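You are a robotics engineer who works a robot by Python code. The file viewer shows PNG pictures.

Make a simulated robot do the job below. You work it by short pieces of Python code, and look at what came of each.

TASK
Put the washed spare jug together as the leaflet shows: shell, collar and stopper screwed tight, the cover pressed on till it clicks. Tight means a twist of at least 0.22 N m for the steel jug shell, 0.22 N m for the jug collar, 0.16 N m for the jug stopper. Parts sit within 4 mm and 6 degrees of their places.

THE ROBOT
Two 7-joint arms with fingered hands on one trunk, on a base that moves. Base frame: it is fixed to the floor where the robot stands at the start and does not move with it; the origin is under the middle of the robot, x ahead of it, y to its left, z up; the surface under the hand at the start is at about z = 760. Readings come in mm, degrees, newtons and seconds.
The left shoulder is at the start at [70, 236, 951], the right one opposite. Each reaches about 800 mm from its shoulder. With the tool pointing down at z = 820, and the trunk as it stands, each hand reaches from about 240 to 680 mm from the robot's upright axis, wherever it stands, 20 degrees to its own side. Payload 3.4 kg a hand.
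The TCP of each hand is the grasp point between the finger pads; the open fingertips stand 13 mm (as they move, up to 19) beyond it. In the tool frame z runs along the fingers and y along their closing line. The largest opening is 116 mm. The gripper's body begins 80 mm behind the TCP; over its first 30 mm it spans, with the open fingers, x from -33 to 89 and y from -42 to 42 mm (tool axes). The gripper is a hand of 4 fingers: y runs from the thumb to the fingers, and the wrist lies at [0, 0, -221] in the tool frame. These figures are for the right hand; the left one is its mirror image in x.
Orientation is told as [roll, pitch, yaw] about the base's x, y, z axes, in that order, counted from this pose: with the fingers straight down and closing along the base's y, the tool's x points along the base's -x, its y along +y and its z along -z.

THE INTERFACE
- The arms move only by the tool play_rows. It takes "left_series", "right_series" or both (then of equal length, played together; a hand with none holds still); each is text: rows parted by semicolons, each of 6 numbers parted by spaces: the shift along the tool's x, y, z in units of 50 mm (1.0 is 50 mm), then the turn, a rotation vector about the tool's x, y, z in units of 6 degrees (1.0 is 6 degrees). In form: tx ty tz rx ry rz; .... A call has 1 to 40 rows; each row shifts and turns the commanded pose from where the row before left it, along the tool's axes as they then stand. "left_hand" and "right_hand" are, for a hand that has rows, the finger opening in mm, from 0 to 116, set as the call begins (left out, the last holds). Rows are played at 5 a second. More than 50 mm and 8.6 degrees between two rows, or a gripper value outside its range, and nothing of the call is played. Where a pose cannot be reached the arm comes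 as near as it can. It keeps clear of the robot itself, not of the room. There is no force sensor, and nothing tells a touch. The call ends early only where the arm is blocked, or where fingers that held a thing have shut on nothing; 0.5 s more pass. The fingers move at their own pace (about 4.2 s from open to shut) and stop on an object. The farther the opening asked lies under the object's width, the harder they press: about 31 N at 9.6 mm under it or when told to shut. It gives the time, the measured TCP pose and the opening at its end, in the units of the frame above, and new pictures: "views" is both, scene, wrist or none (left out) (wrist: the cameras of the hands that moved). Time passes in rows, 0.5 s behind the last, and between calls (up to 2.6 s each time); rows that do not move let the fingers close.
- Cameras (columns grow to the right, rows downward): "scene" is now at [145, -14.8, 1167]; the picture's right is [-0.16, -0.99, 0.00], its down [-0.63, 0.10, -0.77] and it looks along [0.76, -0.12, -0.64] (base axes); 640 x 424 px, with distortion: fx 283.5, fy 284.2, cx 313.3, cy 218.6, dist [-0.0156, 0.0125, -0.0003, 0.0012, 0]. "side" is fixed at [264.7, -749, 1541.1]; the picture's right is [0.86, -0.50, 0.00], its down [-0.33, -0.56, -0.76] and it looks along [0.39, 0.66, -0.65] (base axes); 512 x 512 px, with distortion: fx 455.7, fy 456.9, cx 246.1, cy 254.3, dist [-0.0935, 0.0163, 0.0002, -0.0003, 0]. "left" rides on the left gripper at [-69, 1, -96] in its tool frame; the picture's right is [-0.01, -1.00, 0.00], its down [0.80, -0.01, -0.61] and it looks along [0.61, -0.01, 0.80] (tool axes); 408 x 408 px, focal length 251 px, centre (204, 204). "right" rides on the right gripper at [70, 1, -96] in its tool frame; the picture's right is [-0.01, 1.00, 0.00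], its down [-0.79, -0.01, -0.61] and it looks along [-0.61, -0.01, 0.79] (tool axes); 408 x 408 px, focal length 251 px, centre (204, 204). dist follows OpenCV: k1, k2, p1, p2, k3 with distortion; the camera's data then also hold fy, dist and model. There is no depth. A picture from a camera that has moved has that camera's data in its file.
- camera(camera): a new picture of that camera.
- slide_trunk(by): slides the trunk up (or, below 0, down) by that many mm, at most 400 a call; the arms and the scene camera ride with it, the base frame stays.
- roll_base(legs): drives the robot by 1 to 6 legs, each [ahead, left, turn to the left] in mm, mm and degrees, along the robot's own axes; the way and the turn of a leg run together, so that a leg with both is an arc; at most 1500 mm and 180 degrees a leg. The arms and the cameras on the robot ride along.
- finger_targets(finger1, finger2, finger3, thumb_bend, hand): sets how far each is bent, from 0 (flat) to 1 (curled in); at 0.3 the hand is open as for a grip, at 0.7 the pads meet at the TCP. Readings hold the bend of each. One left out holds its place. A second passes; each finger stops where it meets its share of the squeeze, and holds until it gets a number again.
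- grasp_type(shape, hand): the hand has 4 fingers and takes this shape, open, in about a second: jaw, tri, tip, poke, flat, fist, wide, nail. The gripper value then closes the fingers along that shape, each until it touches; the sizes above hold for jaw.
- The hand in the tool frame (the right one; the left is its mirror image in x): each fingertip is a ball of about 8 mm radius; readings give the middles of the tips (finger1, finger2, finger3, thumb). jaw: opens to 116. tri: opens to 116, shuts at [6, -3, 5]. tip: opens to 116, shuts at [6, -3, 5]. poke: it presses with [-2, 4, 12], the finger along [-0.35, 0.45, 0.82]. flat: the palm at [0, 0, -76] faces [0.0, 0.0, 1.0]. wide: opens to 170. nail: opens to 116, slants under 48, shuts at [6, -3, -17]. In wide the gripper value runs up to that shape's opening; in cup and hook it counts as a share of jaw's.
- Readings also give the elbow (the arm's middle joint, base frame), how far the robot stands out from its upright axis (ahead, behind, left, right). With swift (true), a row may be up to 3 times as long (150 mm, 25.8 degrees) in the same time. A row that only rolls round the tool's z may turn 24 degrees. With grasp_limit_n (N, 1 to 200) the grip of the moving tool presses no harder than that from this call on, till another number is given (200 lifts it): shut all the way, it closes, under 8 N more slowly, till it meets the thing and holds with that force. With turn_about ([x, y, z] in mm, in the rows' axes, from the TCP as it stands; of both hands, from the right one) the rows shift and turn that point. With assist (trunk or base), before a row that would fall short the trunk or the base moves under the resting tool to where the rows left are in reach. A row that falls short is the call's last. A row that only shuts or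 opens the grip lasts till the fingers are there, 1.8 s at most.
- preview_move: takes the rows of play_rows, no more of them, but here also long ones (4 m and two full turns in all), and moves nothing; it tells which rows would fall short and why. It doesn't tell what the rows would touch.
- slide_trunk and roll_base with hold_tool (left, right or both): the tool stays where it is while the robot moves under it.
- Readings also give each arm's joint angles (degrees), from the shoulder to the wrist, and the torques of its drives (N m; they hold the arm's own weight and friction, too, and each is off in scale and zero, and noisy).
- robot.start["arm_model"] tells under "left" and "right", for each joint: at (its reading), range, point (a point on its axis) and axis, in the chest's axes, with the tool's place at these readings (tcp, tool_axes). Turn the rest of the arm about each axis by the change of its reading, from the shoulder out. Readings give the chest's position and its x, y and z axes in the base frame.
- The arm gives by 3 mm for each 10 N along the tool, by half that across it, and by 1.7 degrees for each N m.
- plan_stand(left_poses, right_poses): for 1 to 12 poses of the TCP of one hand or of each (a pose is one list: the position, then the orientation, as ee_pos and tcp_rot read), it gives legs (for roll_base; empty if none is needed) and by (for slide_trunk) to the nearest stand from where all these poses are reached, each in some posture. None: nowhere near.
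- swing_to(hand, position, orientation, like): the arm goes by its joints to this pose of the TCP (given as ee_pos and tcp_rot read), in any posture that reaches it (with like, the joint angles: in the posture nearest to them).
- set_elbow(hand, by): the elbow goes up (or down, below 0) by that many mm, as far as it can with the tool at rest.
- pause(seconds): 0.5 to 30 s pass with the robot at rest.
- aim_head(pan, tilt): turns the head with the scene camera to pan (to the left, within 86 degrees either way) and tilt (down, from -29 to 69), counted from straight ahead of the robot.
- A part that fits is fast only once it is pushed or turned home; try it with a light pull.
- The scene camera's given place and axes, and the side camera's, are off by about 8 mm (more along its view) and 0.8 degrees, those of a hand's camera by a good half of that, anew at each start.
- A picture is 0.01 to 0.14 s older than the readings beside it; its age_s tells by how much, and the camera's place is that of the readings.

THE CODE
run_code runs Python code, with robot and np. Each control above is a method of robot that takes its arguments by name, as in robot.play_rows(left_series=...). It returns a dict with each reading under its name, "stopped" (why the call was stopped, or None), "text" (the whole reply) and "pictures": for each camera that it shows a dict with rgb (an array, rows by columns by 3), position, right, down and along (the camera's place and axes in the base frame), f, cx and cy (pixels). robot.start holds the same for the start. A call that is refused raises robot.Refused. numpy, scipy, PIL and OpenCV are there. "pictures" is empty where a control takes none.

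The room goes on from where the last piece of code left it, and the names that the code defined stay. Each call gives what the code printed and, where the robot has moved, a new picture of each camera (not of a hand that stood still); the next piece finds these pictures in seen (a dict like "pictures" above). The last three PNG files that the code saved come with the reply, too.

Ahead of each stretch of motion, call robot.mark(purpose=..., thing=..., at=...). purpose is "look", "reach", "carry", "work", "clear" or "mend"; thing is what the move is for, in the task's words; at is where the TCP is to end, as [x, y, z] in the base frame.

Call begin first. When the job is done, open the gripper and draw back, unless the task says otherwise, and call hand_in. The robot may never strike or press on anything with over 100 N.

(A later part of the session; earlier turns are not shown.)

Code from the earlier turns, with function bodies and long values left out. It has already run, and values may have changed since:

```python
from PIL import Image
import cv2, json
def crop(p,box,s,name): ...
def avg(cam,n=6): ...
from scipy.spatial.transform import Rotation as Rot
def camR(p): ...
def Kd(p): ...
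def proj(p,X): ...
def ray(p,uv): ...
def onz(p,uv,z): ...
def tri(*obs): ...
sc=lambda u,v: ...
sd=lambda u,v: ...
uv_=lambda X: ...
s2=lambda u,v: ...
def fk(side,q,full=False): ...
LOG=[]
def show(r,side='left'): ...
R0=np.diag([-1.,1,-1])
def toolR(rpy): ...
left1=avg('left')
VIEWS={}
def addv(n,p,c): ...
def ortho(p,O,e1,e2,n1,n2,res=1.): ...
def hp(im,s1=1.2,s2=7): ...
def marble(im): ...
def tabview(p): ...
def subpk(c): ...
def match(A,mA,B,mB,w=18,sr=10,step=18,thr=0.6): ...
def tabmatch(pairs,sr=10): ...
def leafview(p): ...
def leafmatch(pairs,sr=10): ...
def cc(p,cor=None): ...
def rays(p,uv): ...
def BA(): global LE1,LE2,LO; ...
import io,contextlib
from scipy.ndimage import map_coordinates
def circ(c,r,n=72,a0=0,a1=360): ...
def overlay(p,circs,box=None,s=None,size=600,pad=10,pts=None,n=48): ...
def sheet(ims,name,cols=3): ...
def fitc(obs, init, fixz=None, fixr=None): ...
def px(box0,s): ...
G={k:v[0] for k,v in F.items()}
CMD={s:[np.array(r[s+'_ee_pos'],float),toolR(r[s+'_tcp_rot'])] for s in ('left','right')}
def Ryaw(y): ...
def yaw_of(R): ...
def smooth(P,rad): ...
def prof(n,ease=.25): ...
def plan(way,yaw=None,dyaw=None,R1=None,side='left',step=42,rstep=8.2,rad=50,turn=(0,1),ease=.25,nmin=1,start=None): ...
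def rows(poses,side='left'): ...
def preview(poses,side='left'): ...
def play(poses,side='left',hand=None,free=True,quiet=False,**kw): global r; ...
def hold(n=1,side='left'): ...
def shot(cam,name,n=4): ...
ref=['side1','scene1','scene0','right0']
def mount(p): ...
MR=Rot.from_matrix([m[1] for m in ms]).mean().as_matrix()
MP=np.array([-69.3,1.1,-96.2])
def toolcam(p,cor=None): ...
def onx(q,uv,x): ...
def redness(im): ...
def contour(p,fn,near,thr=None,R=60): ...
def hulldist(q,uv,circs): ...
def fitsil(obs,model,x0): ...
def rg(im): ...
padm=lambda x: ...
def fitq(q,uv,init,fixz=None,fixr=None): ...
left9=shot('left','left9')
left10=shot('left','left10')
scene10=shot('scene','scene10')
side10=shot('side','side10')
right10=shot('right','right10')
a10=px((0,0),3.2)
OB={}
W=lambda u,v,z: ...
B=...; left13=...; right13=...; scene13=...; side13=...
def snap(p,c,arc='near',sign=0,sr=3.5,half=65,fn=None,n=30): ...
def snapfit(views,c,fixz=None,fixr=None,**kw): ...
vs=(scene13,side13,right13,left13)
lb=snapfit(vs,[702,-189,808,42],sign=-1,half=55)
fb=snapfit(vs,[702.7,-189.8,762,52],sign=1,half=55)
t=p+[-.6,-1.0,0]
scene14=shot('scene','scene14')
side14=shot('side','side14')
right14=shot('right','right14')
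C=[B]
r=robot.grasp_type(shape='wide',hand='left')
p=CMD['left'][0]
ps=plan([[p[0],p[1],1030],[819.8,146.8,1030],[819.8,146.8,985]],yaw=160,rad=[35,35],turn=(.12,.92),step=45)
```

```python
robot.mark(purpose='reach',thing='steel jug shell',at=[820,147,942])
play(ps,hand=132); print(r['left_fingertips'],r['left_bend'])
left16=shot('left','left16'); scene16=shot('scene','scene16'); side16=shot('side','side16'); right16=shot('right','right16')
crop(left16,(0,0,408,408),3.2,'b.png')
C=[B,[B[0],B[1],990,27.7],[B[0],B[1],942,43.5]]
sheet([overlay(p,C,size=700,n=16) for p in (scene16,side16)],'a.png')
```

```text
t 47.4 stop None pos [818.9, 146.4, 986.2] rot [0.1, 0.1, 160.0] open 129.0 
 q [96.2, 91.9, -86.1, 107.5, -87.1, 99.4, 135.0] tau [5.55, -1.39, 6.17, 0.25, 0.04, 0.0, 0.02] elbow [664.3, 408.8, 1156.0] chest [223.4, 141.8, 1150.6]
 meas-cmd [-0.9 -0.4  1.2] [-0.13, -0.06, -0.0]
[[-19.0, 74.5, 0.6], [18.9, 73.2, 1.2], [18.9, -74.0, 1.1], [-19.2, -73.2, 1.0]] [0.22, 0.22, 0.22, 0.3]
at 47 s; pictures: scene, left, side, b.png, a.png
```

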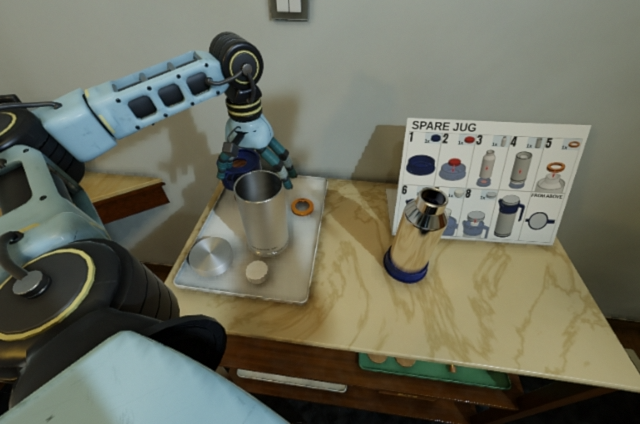

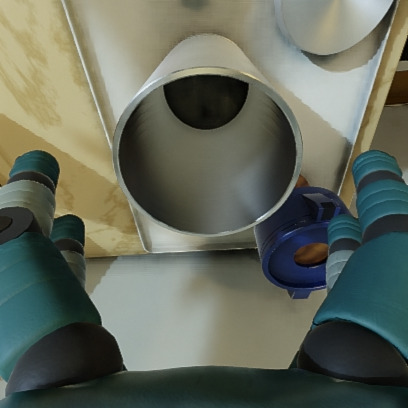

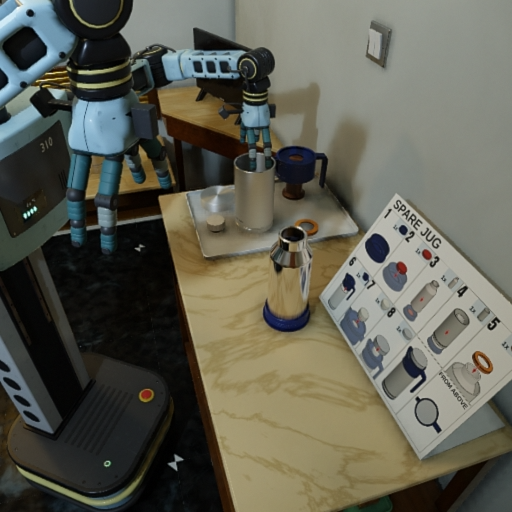

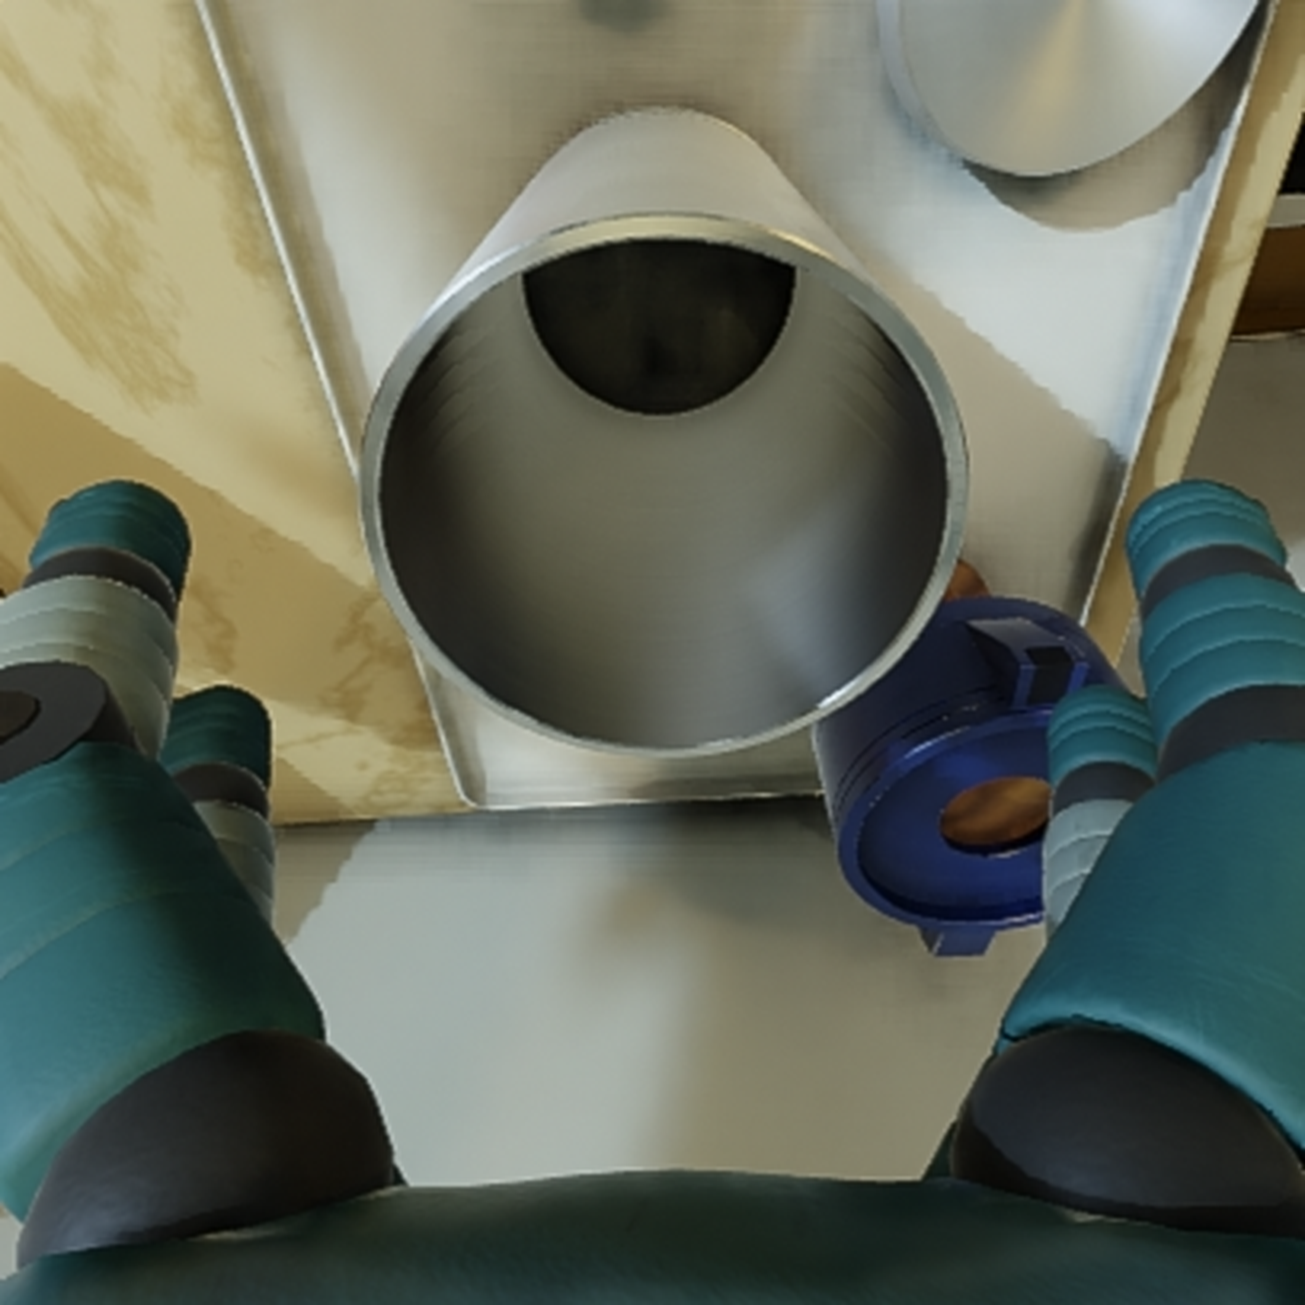

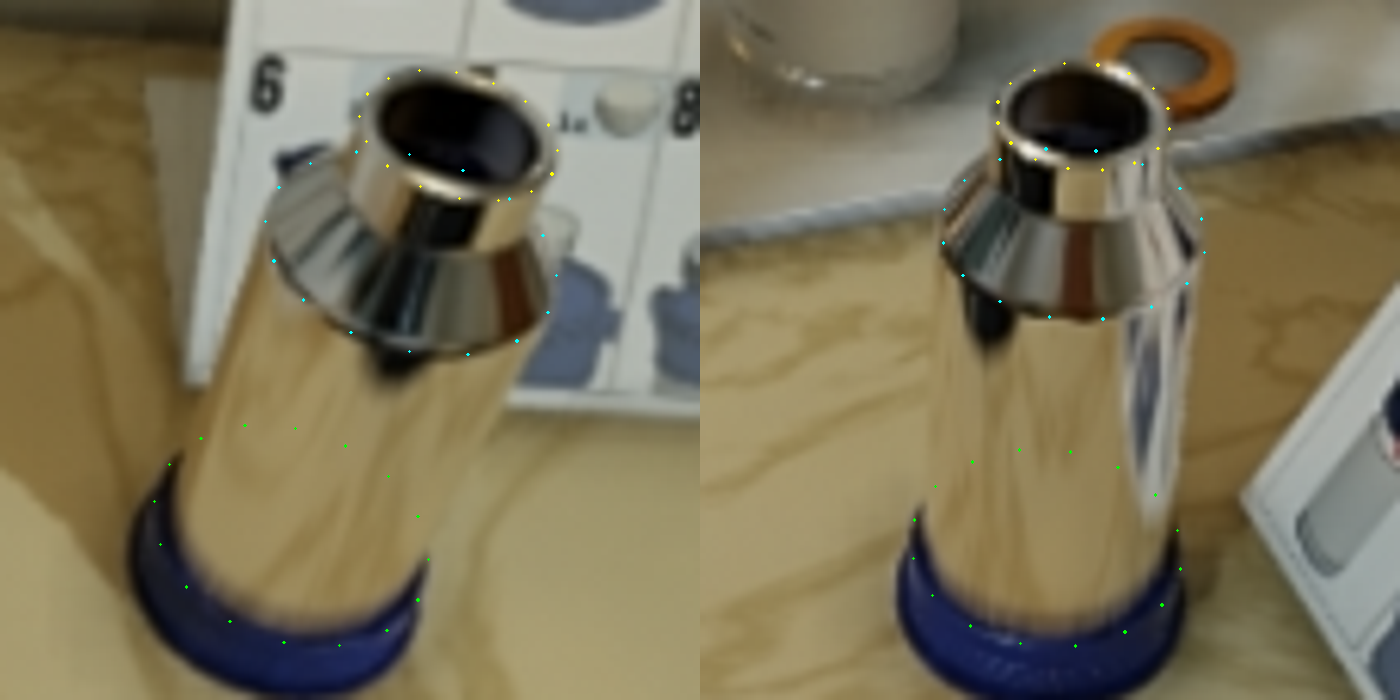

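```python
with contextlib.redirect_stdout(io.StringIO()):
    tabmatch([(a,b) for a in ref+['right1','left3','left2'] for b in ('left13','left16','left15')],sr=4)
    leafmatch([(b,a) for a in ('side1','scene1','right1') for b in ('left13','left15')],sr=4)
BA()
q=toolcam(left16)
o16=a10(361,480,968,480,665,757,665,212,430,685,895,680); i16=a10(380,490,948,490,665,239,665,748,450,688,880,680,470,305,860,305)
for z in (29,31,33): print(fitq(q,o16,[0,0,30,53],fixz=z),fitq(q,i16,[0,0,30,50],fixz=z))
for z in (217,220,223): print(fitq(q,a10(523,280,797,275,660,415,560,370,760,368),[0,0,220,50],fixz=z))
OB['shell'].append((left16,o16)); print(fitc(OB['shell'],G['shell']))
print(fitc([(left16,i16),(left10,a10(545,709,722,830,560,936,393,865,675,750,685,897))],G['shell']))
print(onx(q,a10(100,590,1215,590,60,720,1260,735),-19)); print(onx(q,a10(220,795,1105,795),19))
```

```text
side [0.65, 1.92, 4.51, 0.2, -0.23, -0.11] +- [1.08, 1.68, 1.72, 0.02, 0.05, 0.05]
scene [4.41, 1.31, -5.33, -0.1, -0.17, 0.12] +- [0.59, 1.61, 1.56, 0.05, 0.06, 0.06]
left [-0.73, -3.52, -3.57, 0.56, 0.06, -0.39] +- [0.46, 1.32, 1.7, 0.04, 0.05, 0.06]
right [-0.91, -0.73, -5.41, 0.34, -0.06, 0.3] +- [0.69, 1.38, 1.8, 0.06, 0.08, 0.07]
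zt 759.5 2.12 rms 0.263
  left1 [-0.08, -0.13, 0.0, -0.02, 0.02, 0.0]
  left10 [-0.23, 0.03, 0.13, 0.05, 0.01, 0.01]
  left13 [-0.08, -0.01, 0.75, 0.0, 0.02, -0.09]
  left15 [-0.36, 0.22, -0.27, 0.02, 0.01, 0.04]
  left16 [0.36, 0.3, -0.07, 0.04, -0.04, 0.01]
  left2 [-0.1, -0.2, 0.38, -0.0, 0.02, 0.02]
  left3 [0.19, 0.18, -0.39, -0.03, 0.04, -0.01]
  left6 [-0.39, -0.4, 0.24, -0.07, 0.04, -0.01]
  left9 [0.68, -0.08, -0.82, 0.06, -0.12, 0.01]
  right0 [-0.34, -0.0, -0.75, -0.03, 0.04, -0.0]
  right1 [0.31, -0.02, 0.68, 0.05, -0.04, 0.02]
  scene0 [-0.23, -0.31, -0.08, 0.02, -0.01, -0.0]
  scene1 [0.24, 0.53, -0.04, 0.0, 0.01, 0.02]
  scene10 [0.07, 0.3, 0.13, 0.02, -0.0, 0.02]
  scene_a [-0.04, -0.49, -0.03, 0.03, 0.03, -0.03]
(array([-0.3, -0.7, 29. , 53.7]), 1.48) (array([-0.1, -0.5, 29. , 50.8]), 1.42)
(array([ 0.8, -0.7, 31. , 54.6]), 1.51) (array([ 1.1, -0.5, 31. , 51.6]), 1.44)
(array([ 2. , -0.8, 33. , 55.4]), 1.53) (array([ 2.2, -0.6, 33. , 52.4]), 1.47)
(array([ -1.6,  -1.7, 217. ,  49.8]), 0.06)
(array([ -0.9,  -1.7, 220. ,  50.3]), 0.07)
(array([ -0.2,  -1.7, 223. ,  50.7]), 0.07)
(array([819.7, 146.5, 954.6,  53.9]), 1.61)
(array([819.6, 146.6, 954.7,  50.7]), 2.52)
[[-19.   70.3 -12.9]
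 [-19.  -69.  -12.7]
 [-19.   61.5 -36.7]
 [-19.  -58.9 -39. ]]
[[ 19.   68.1 -12.3]
 [ 19.  -68.6 -12.5]]
at 47 s; pictures: none, as the robot has not moved
```

```python
def tv(p):
    q=dict(p); q['position']=MP; q['right'],q['down'],q['along']=MR; q['name']=None; return q
T16=tv(left16)
for z in (29,31): print(snapfit([T16],[0,-.6,z,50.2],fixz=z,arc='all',sign=1,sr=3,n=60))
print(snapfit([left16,left10,left1],[819.6,146.6,954.7,50.2],arc='all',sign=1,sr=2.5,n=60))
c=snapfit([T16],[0,-.6,30.5,50.2],fixz=30.5,arc='all',sign=1,sr=3,n=60)[0]
overlay(T16,[c,np.r_[c[:3],53.7]],size=1100).save('a.png')
```

```text
(array([-0.7, -0.6, 29. , 50.1]), 0.58)
(array([ 0.5, -0.7, 31. , 50.9]), 0.58)
(array([819.4, 146.6, 954.7,  50.5]), 0.66)
at 47 s; pictures: a.png
```

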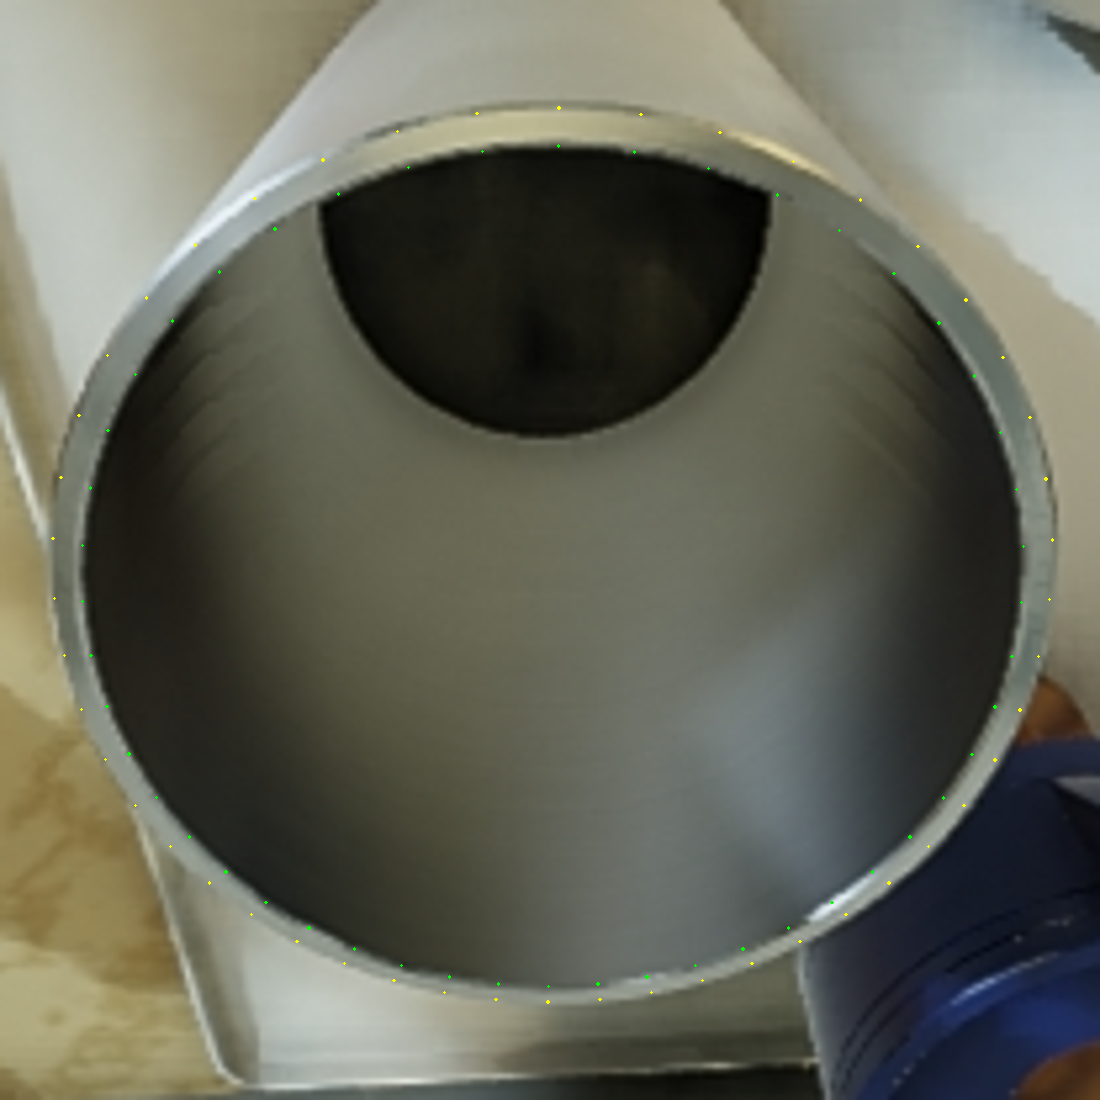

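```python
ms=[mount(p) for p in VIEWS.values() if p['cam']=='left' and 'r' in p]
MRn=Rot.from_matrix([m[1] for m in ms]).mean().as_matrix()
print(len(ms),np.round(np.mean([m[0] for m in ms],0),2).tolist(),np.std([m[0] for m in ms],0),np.round(Rot.from_matrix(MRn.T@MR).as_rotvec(degrees=True),2).tolist())
MR=MRn
print(np.round(Rot.from_matrix(camR(left16).T@MR@R0).as_euler('xyz',degrees=True),2).tolist())
p,Rr=CMD['left']; t=p+Rr@np.array([0.1,-0.7,0])
play(plan([t-[0,0,12],t-[0,0,43]],step=16,rad=8),hand=126)
left17=shot('left','left17')
play(hold(3),hand=0,grasp_limit_n=200,free=False); print(r['left_fingertips'],r['left_bend'])
left18=shot('left','left18')
sheet([Image.fromarray(p['rgb']).resize((750,750),Image.BICUBIC) for p in (left17,left18)],'a.png')
```

```text
17 [-69.25, 0.46, -96.11] [0.6 0.8 1. ] [-0.08, 0.02, 0.07]
[0.17, 0.05, 159.93]
t 48.7 stop None pos [820.3, 146.0, 941.5] rot [0.1, 0.0, 159.9] open 126.3 
 q [91.6, 92.9, -89.2, 108.4, -89.3, 92.0, 134.7] tau [5.19, 0.19, 5.96, 0.35, -0.05, -0.09, 0.0] elbow [664.1, 407.7, 1154.4] chest [223.5, 141.8, 1150.6]
 meas-cmd [ 0.5 -1.3 -0.9] [-0.09, 0.03, -0.1]
t 50.4 stop None pos [820.3, 146.0, 941.3] rot [0.2, 0.1, 159.9] open 97.5 
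 q [91.6, 93.0, -89.2, 108.5, -89.3, 91.8, 134.8] tau [5.75, 0.12, 6.38, 0.23, 0.05, 0.03, 0.0] elbow [663.9, 412.7, 1152.4] chest [223.6, 141.8, 1150.6]
 meas-cmd [ 0.3 -0.8 -0.8] [-0.19, -0.04, -0.07]
[[-19.7, 56.9, 4.9], [18.9, 55.4, 4.4], [18.7, -56.0, 4.6], [-18.8, -54.6, 4.9]] [0.36, 0.37, 0.37, 0.37]
at 50 s; pictures: scene, left, side, a.png
```

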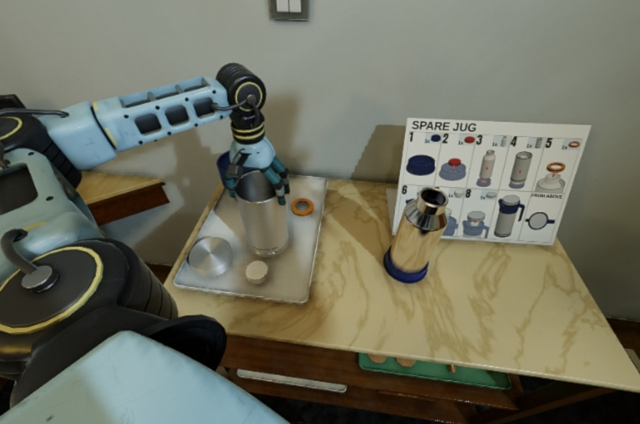

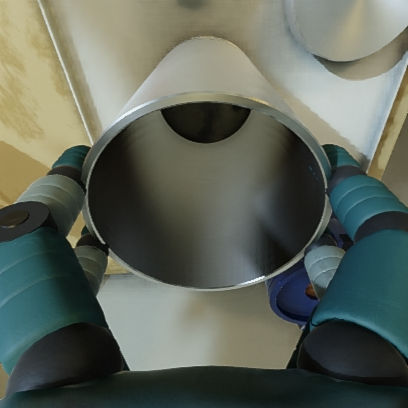

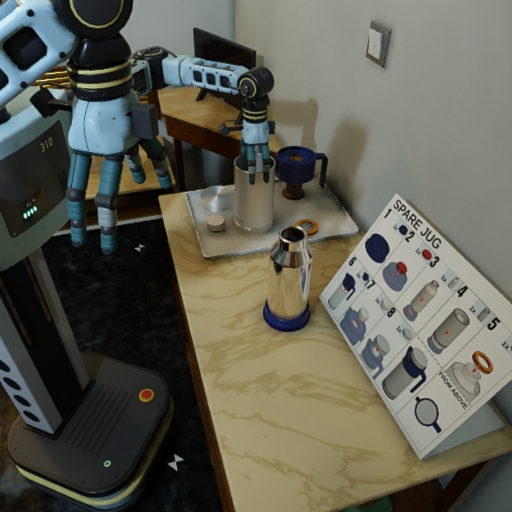

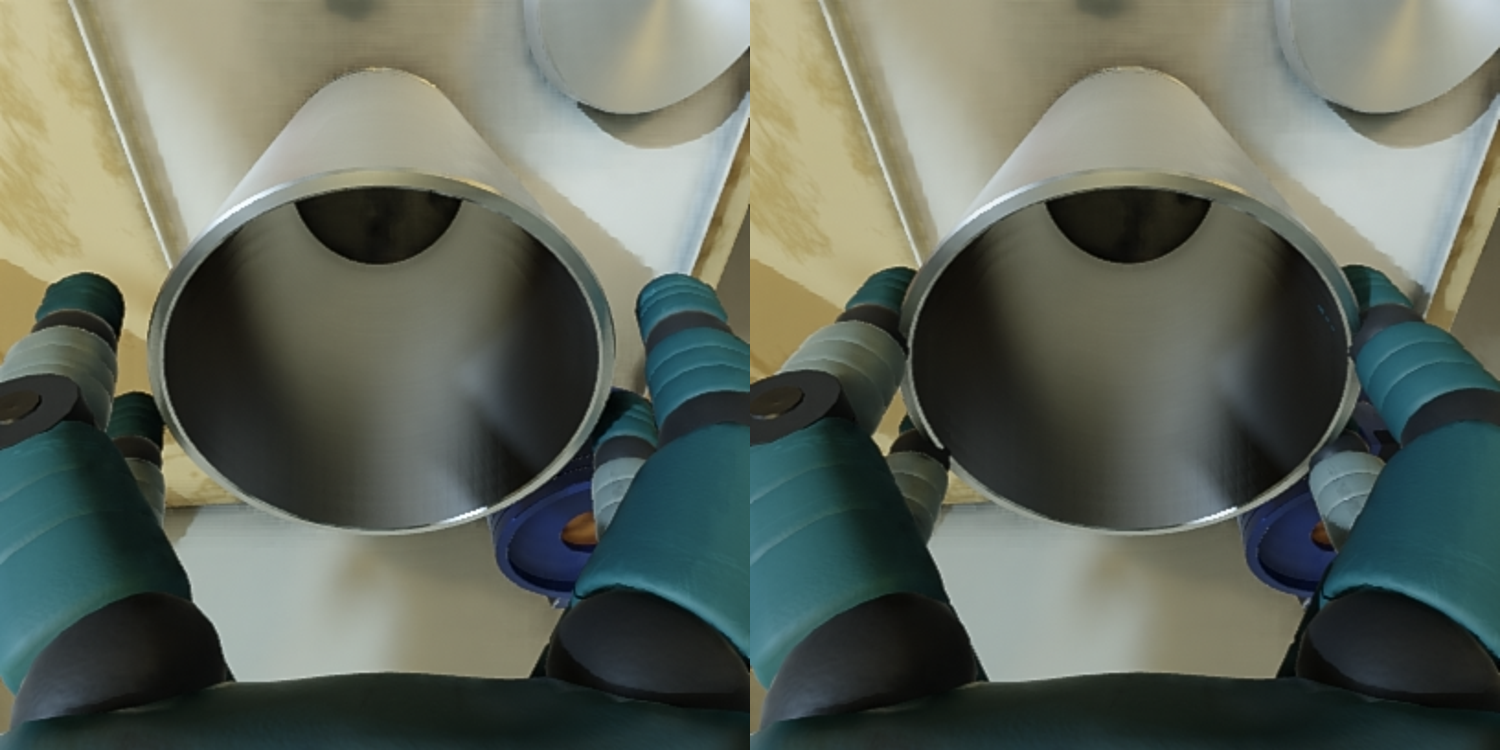

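```python
p=CMD['left'][0]; SHELLZ=p[2]; print(p)
ps=plan([[p[0],p[1],1060],[745,-70,1192],[702.5,-189.7,1192],[702.5,-189.7,1150]],rad=[70,50,24],step=38,ease=.3)
preview(ps); print(np.array([np.r_[a,np.linalg.norm(a[:2]-B[:2])] for a,b in ps]))
```

```text
[820.  146.8 942.1]
19 rows; every row is in reach
left fingertips at the last pose, as now bent (base frame): [[664.0, -237.0, 1144.0], [700.0, -249.0, 1144.0], [739.0, -144.0, 1144.0], [703.0, -132.0, 1144.0]]
[[ 820.   146.8  950.5  356.5]
 [ 820.   146.8  964.4  356.5]
 [ 820.   146.8  983.9  356.5]
 [ 819.6  145.7 1008.9  355.3]
 [ 817.1  138.4 1038.4  347.5]
 [ 810.8  120.3 1068.8  328.4]
 [ 801.5   93.3 1092.4  299.8]
 [ 790.9   62.8 1111.1  267.6]
 [ 780.4   32.3 1129.7  235.3]
 [ 769.8    1.8 1148.3  203. ]
 [ 759.3  -28.7 1166.9  170.7]
 [ 748.1  -60.7 1182.3  136.8]
 [ 736.1  -94.9 1190.5  100.6]
 [ 724.1 -129.  1192.    64.5]
 [ 713.8 -157.8 1192.    33.9]
 [ 705.6 -180.8 1188.6    9.4]
 [ 702.6 -189.5 1172.3    0.3]
 [ 702.5 -189.7 1158.4    0.2]
 [ 702.5 -189.7 1150.     0.2]]
at 50 s; pictures: scene, side
```

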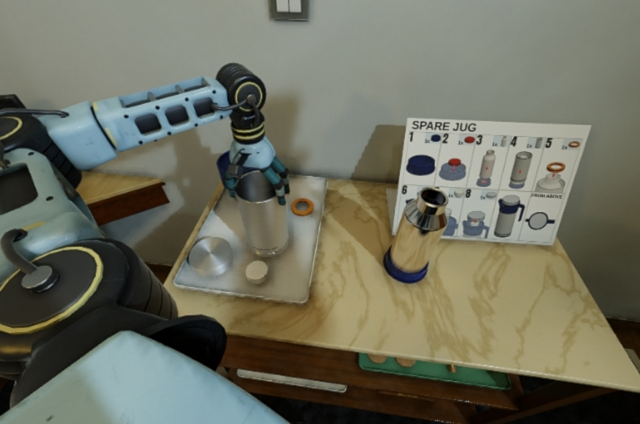

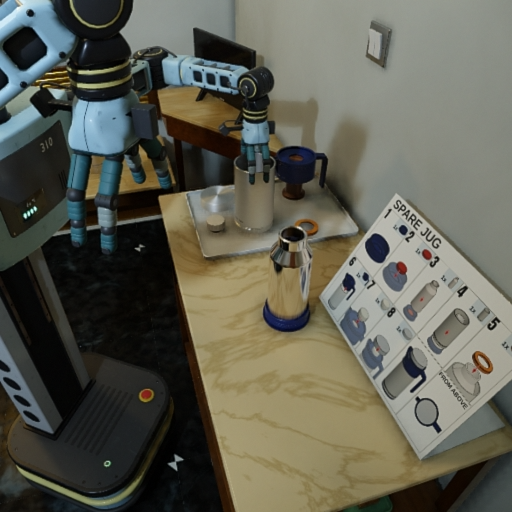

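```python
robot.mark(purpose='carry',thing='steel jug shell',at=[702.5,-189.7,950])
r=robot.slide_trunk(by=45); LOG.append(r); show(r); print(r['left_fingertips'])
for s in CMD: CMD[s][0]=CMD[s][0]+[0,0,45]
left19=shot('left','left19')
def shellpose(p):
    T=tv(p)
    a=snapfit([T],[0,0,-12.5,50.5],fixr=50.5,arc='all',sign=1,sr=4,n=60)
    b=snapfit([T],[-1,-1,a[0][2]+189,50.3],fixz=a[0][2]+189,fixr=50.3,arc='far',sign=1,sr=4,n=30,half=55)
    return a,b
for p in (left17,left18,left19): print(shellpose(p))
```

```text
t 51.5 stop None pos [819.4, 147.2, 984.8] rot [0.1, 0.0, 159.9] open 97.5 
 q [98.9, 93.0, -96.6, 108.5, -89.7, 92.1, 134.8] tau [5.95, -1.27, 6.96, 0.33, -0.03, -0.04, 0.02] elbow [660.8, 410.7, 1196.5] chest [223.1, 142.4, 1196.5]
[[-19.7, 56.9, 4.9], [18.9, 55.4, 4.4], [18.7, -56.0, 4.6], [-18.8, -54.6, 4.9]]
((array([ -0.3,   0.3, -13.6,  50.5]), 1.24), (array([ -1.6,  -0.2, 175.4,  50.3]), 0.13))
((array([ -0.3,   0.6, -13.9,  50.5]), 1.14), (array([ -2.3,  -0.4, 175.1,  50.3]), 0.1))
((array([ -0.4,   0.5, -13.9,  50.5]), 1.14), (array([ -2.5,  -0.9, 175.1,  50.3]), 0.12))
at 51 s; pictures: scene, right, left, side
```

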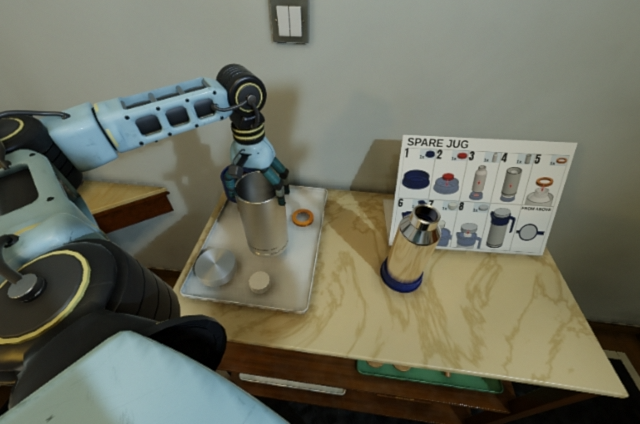

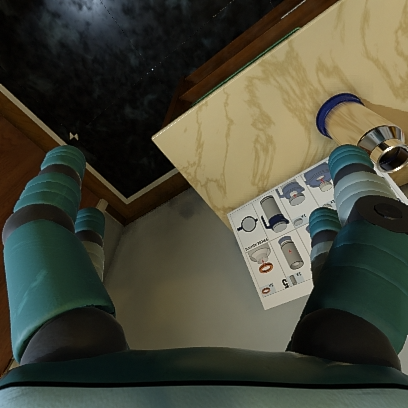

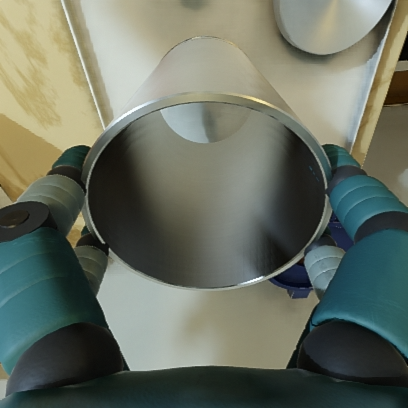

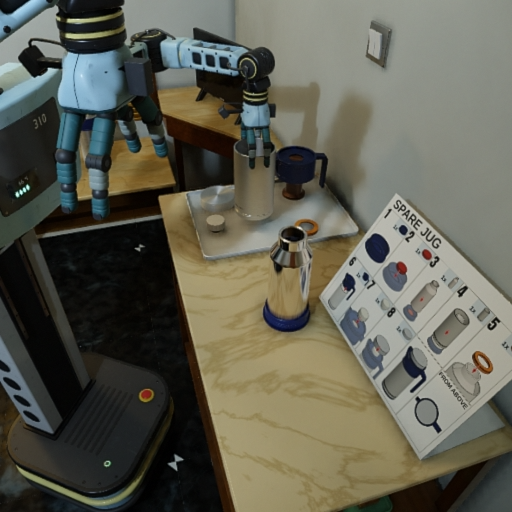

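```python
CMD['left'][0][2]-=.8
p=CMD['left'][0]; tx,ty=703.4,-191.1
ps=plan([[p[0],p[1],1060],[745,-70,1192],[tx,ty,1192],[tx,ty,976]],rad=[60,50,24],step=33,ease=.3)
pv=robot.preview_move(left_series=rows(ps))['text']; print(len(ps),pv)
if 'every row' in pv:
    play(ps); print(r['left_fingertips'])
    left20=shot('left','left20'); scene20=shot('scene','scene20',6); side20=shot('side','side20',6); right20=shot('right','right20',6)
    print(shellpose(left20))
    t=CMD['left'][0]; C=[[702.3,-189.9,764,54.6],[702.3,-189.9,t[2]-175.5,53.9]]
    sheet([overlay(p,C,size=700,n=24) for p in (scene20,side20,right20,left20)],'a.png',2)
    vs=(scene20,side20,right20,left20)
    print(snapfit(vs,C[1],sign=-1,half=55),snapfit(vs,C[0],sign=1,half=55))
```

```text
27 every row is in reach
left fingertips at the last pose, as now bent (base frame): [[666.0, -238.0, 971.0], [702.0, -250.0, 971.0], [740.0, -145.0, 971.0], [704.0, -133.0, 971.0]]
t 58.3 stop None pos [703.3, -191.3, 977.6] rot [0.0, 0.0, 160.0] open 97.6 
 q [103.4, 25.7, -111.4, 71.6, -73.5, 79.3, 161.5] tau [14.74, 0.41, 6.22, -1.93, 0.0, 0.03, -0.02] elbow [683.0, 112.5, 1246.4] chest [223.0, 140.7, 1197.6]
 meas-cmd [-0.1 -0.2  1.6] [-0.0, 0.0, 0.04]
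[[-19.7, 56.9, 4.9], [18.9, 55.4, 4.4], [18.7, -56.0, 4.6], [-18.8, -54.6, 4.9]]
((array([ -0.1,   0.7, -14.2,  50.5]), 1.47), (array([  1.9,  -3.7, 174.8,  50.3]), 0.0))
(array([ 703. , -190.5,  800.1,   55.2]), 0.78) (array([ 702.4, -190.1,  763.7,   54.7]), 0.4)
at 58 s; pictures: scene, left, side, a.png
```

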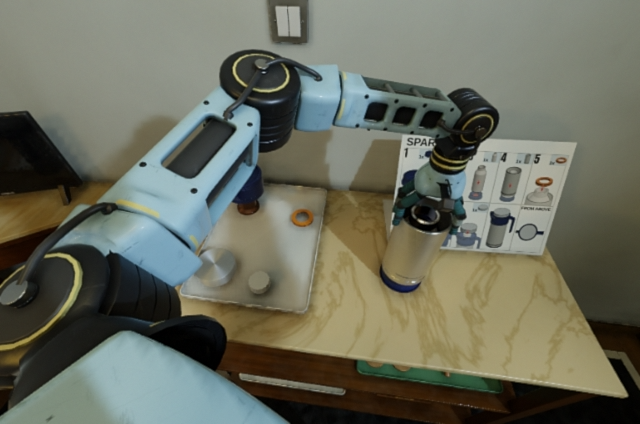

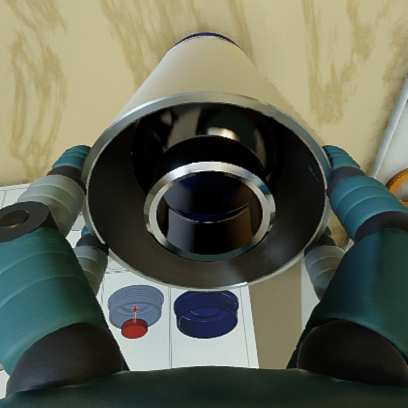

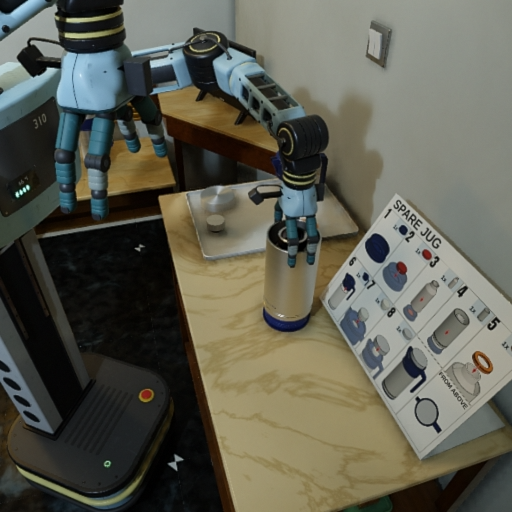

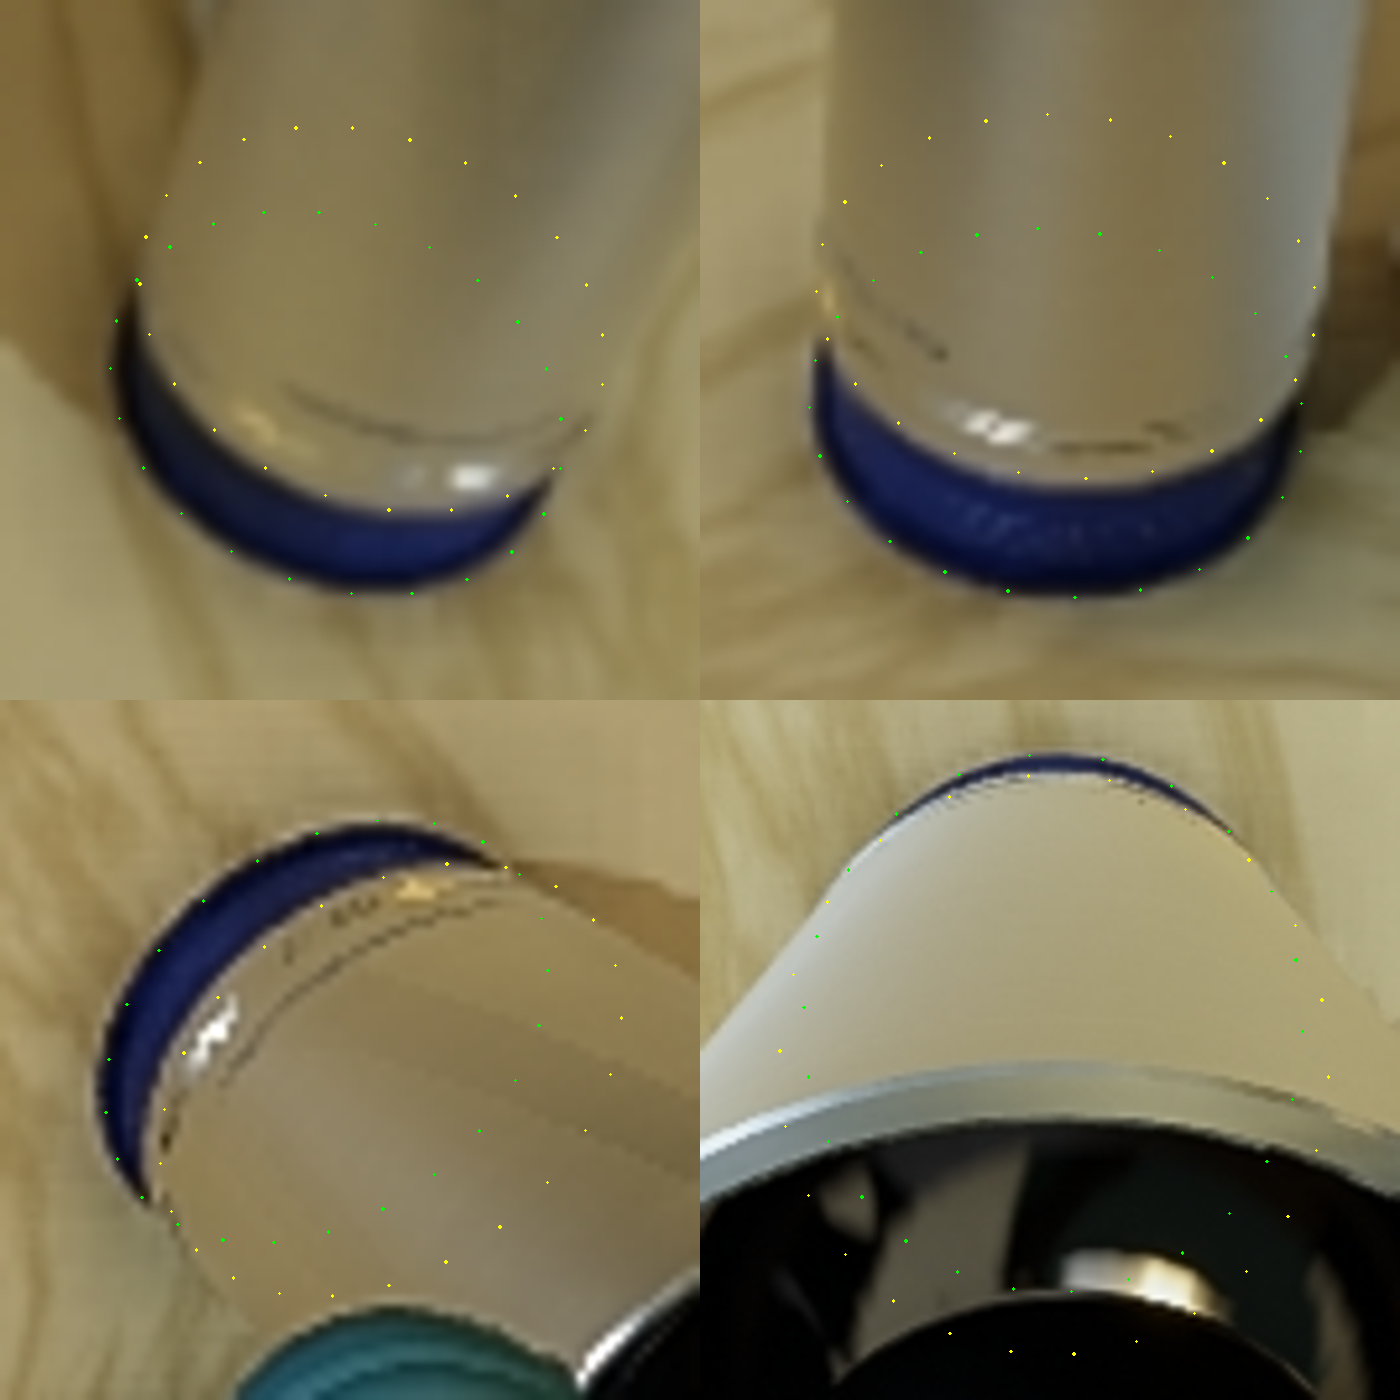

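```python
p=CMD['left'][0]; t=p+[-.6,.5,0]
play(plan([[t[0],t[1],973],[t[0],t[1],962]],step=6,rad=2),free=False)
if r['left_ee_pos'][2]<965:
    play(plan([[702.5,-190.2,947]],step=6),free=False)
print(r['left_fingertips'])
left21=shot('left','left21'); scene21=shot('scene','scene21'); side21=shot('side','side21'); right21=shot('right','right21')
C=[[702.3,-189.9,764,54.6]]
sheet([overlay(p,C,size=500,n=12) for p in (scene21,side21,right21)],'a.png'); print(shellpose(left21)[0])
```

```text
t 59.8 stop None pos [702.8, -189.5, 961.7] rot [0.0, -0.1, 159.9] open 97.6 
 q [102.1, 25.7, -111.9, 72.0, -74.2, 77.8, 161.8] tau [15.05, 0.04, 6.12, -1.49, -0.01, 0.01, 0.0] elbow [682.2, 112.9, 1241.6] chest [223.0, 140.6, 1197.6]
 meas-cmd [ 0.   1.2 -0.3] [0.03, 0.09, -0.08]
t 61.2 stop None pos [702.4, -189.8, 950.7] rot [0.3, 0.1, 159.9] open 97.5 
 q [102.1, 25.2, -114.2, 71.8, -73.3, 75.5, 161.5] tau [10.7, -0.99, 3.06, -0.97, -0.07, -0.28, 0.01] elbow [679.4, 110.9, 1238.7] chest [221.2, 140.8, 1197.0]
 meas-cmd [-0.1  0.4  3.7] [-0.32, 0.01, -0.08]
[[-19.7, 56.9, 4.9], [18.9, 55.4, 4.4], [18.7, -56.0, 4.6], [-18.8, -54.6, 4.9]]
(array([ -0. ,   0.5, -13.9,  50.5]), 1.18)
at 61 s; pictures: scene, left, side, a.png
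```

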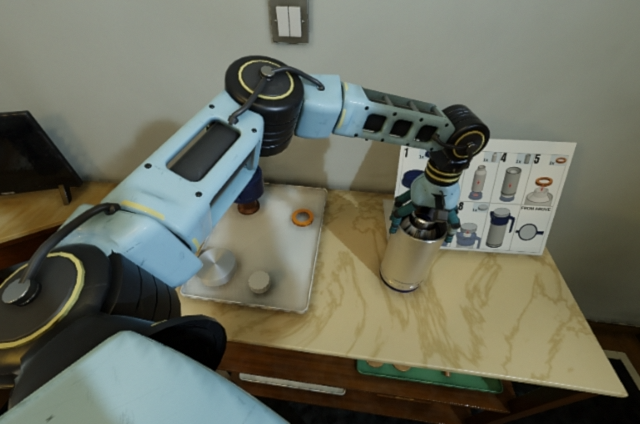

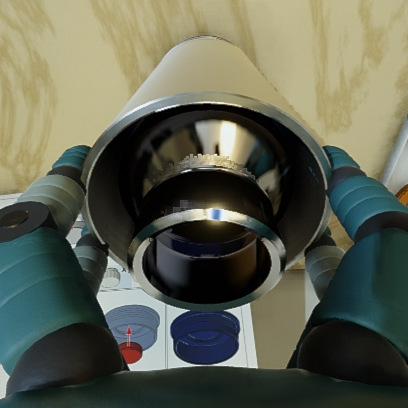

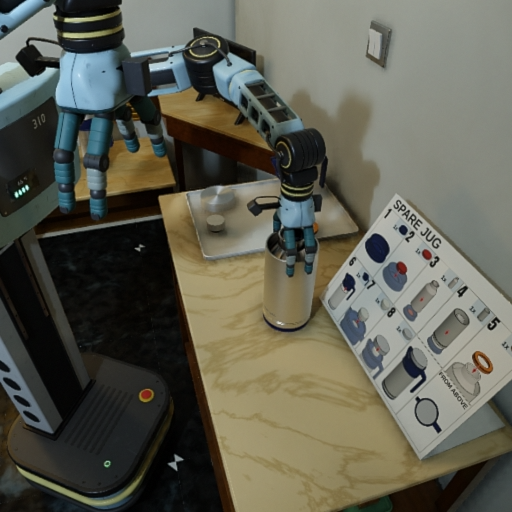

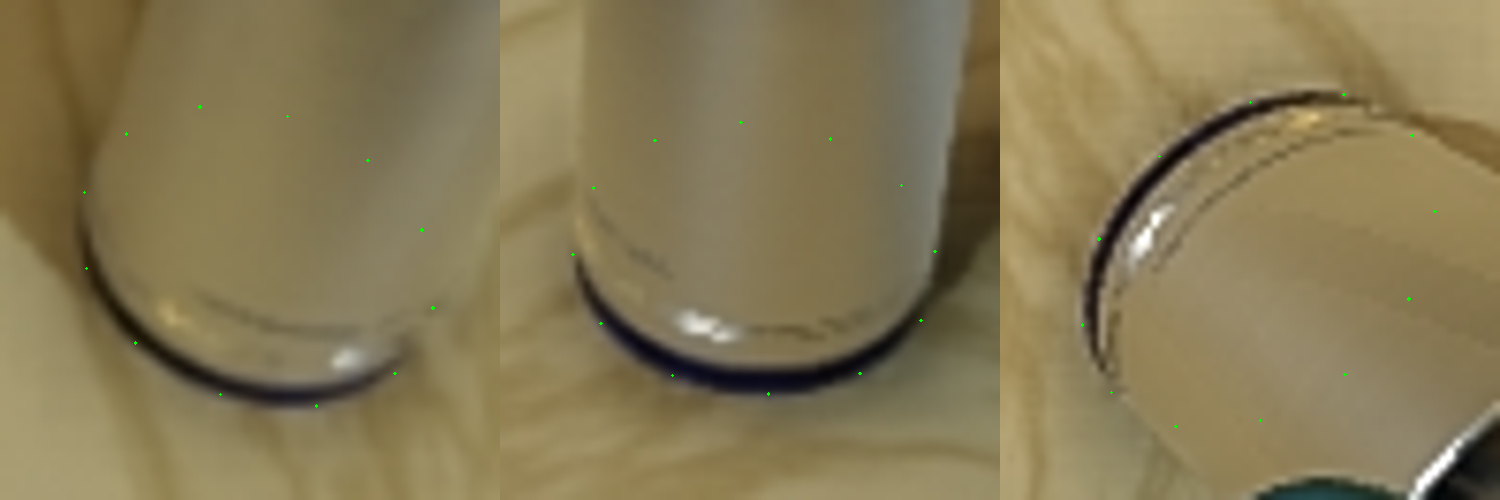

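```python
robot.mark(purpose='work',thing='steel jug shell',at=[702.5,-190,945])
def turn(deg,dz,ease=0,rstep=8.2):
    p=CMD['left'][0]
    play(plan([p+[0,0,dz-1e-4]],dyaw=-deg,ease=ease,rstep=rstep),free=False,quiet=True)
    e=(r['left_tcp_rot'][2]-yaw_of(CMD['left'][1])+180)%360-180
    print('pos',r['left_ee_pos'],'cmdz %.1f'%CMD['left'][0][2],'rot',r['left_tcp_rot'],'lag %.1f'%e,'j7',r['left_joint angles'][6],'tau',r['left_joint torques'],'open',r['left_opening'])
    return r['left_joint torques'][6]
TS=[]
for deg,dz in ((120,-3),(90,-2)):
    tq=turn(deg,dz); TS.append((shot('left','tmp',1),shot('right','tmp',2)))
    if abs(tq)>.3: break
sheet([Image.fromarray(p['rgb']).resize((500,500),Image.BICUBIC) for p in [left21]+[a for a,b in TS]]+[overlay(p,C,size=500,n=12) for p in [right21]+[b for a,b in TS]],'a.png',len(TS)+1)
```

```text
pos [703.3, -189.3, 949.3] cmdz 944.0 rot [0.2, 0.2, 40.2] lag 0.2 j7 42.2 tau [8.46, -0.09, 1.97, -0.05, -0.23, -0.24, -0.11] open 97.5
pos [701.2, -190.2, 948.6] cmdz 942.0 rot [0.3, 0.1, -49.7] lag 0.3 j7 -47.1 tau [7.38, 0.03, 1.56, -0.02, -0.14, -0.44, -0.06] open 97.6
at 68 s; pictures: scene, left, side, a.png
```

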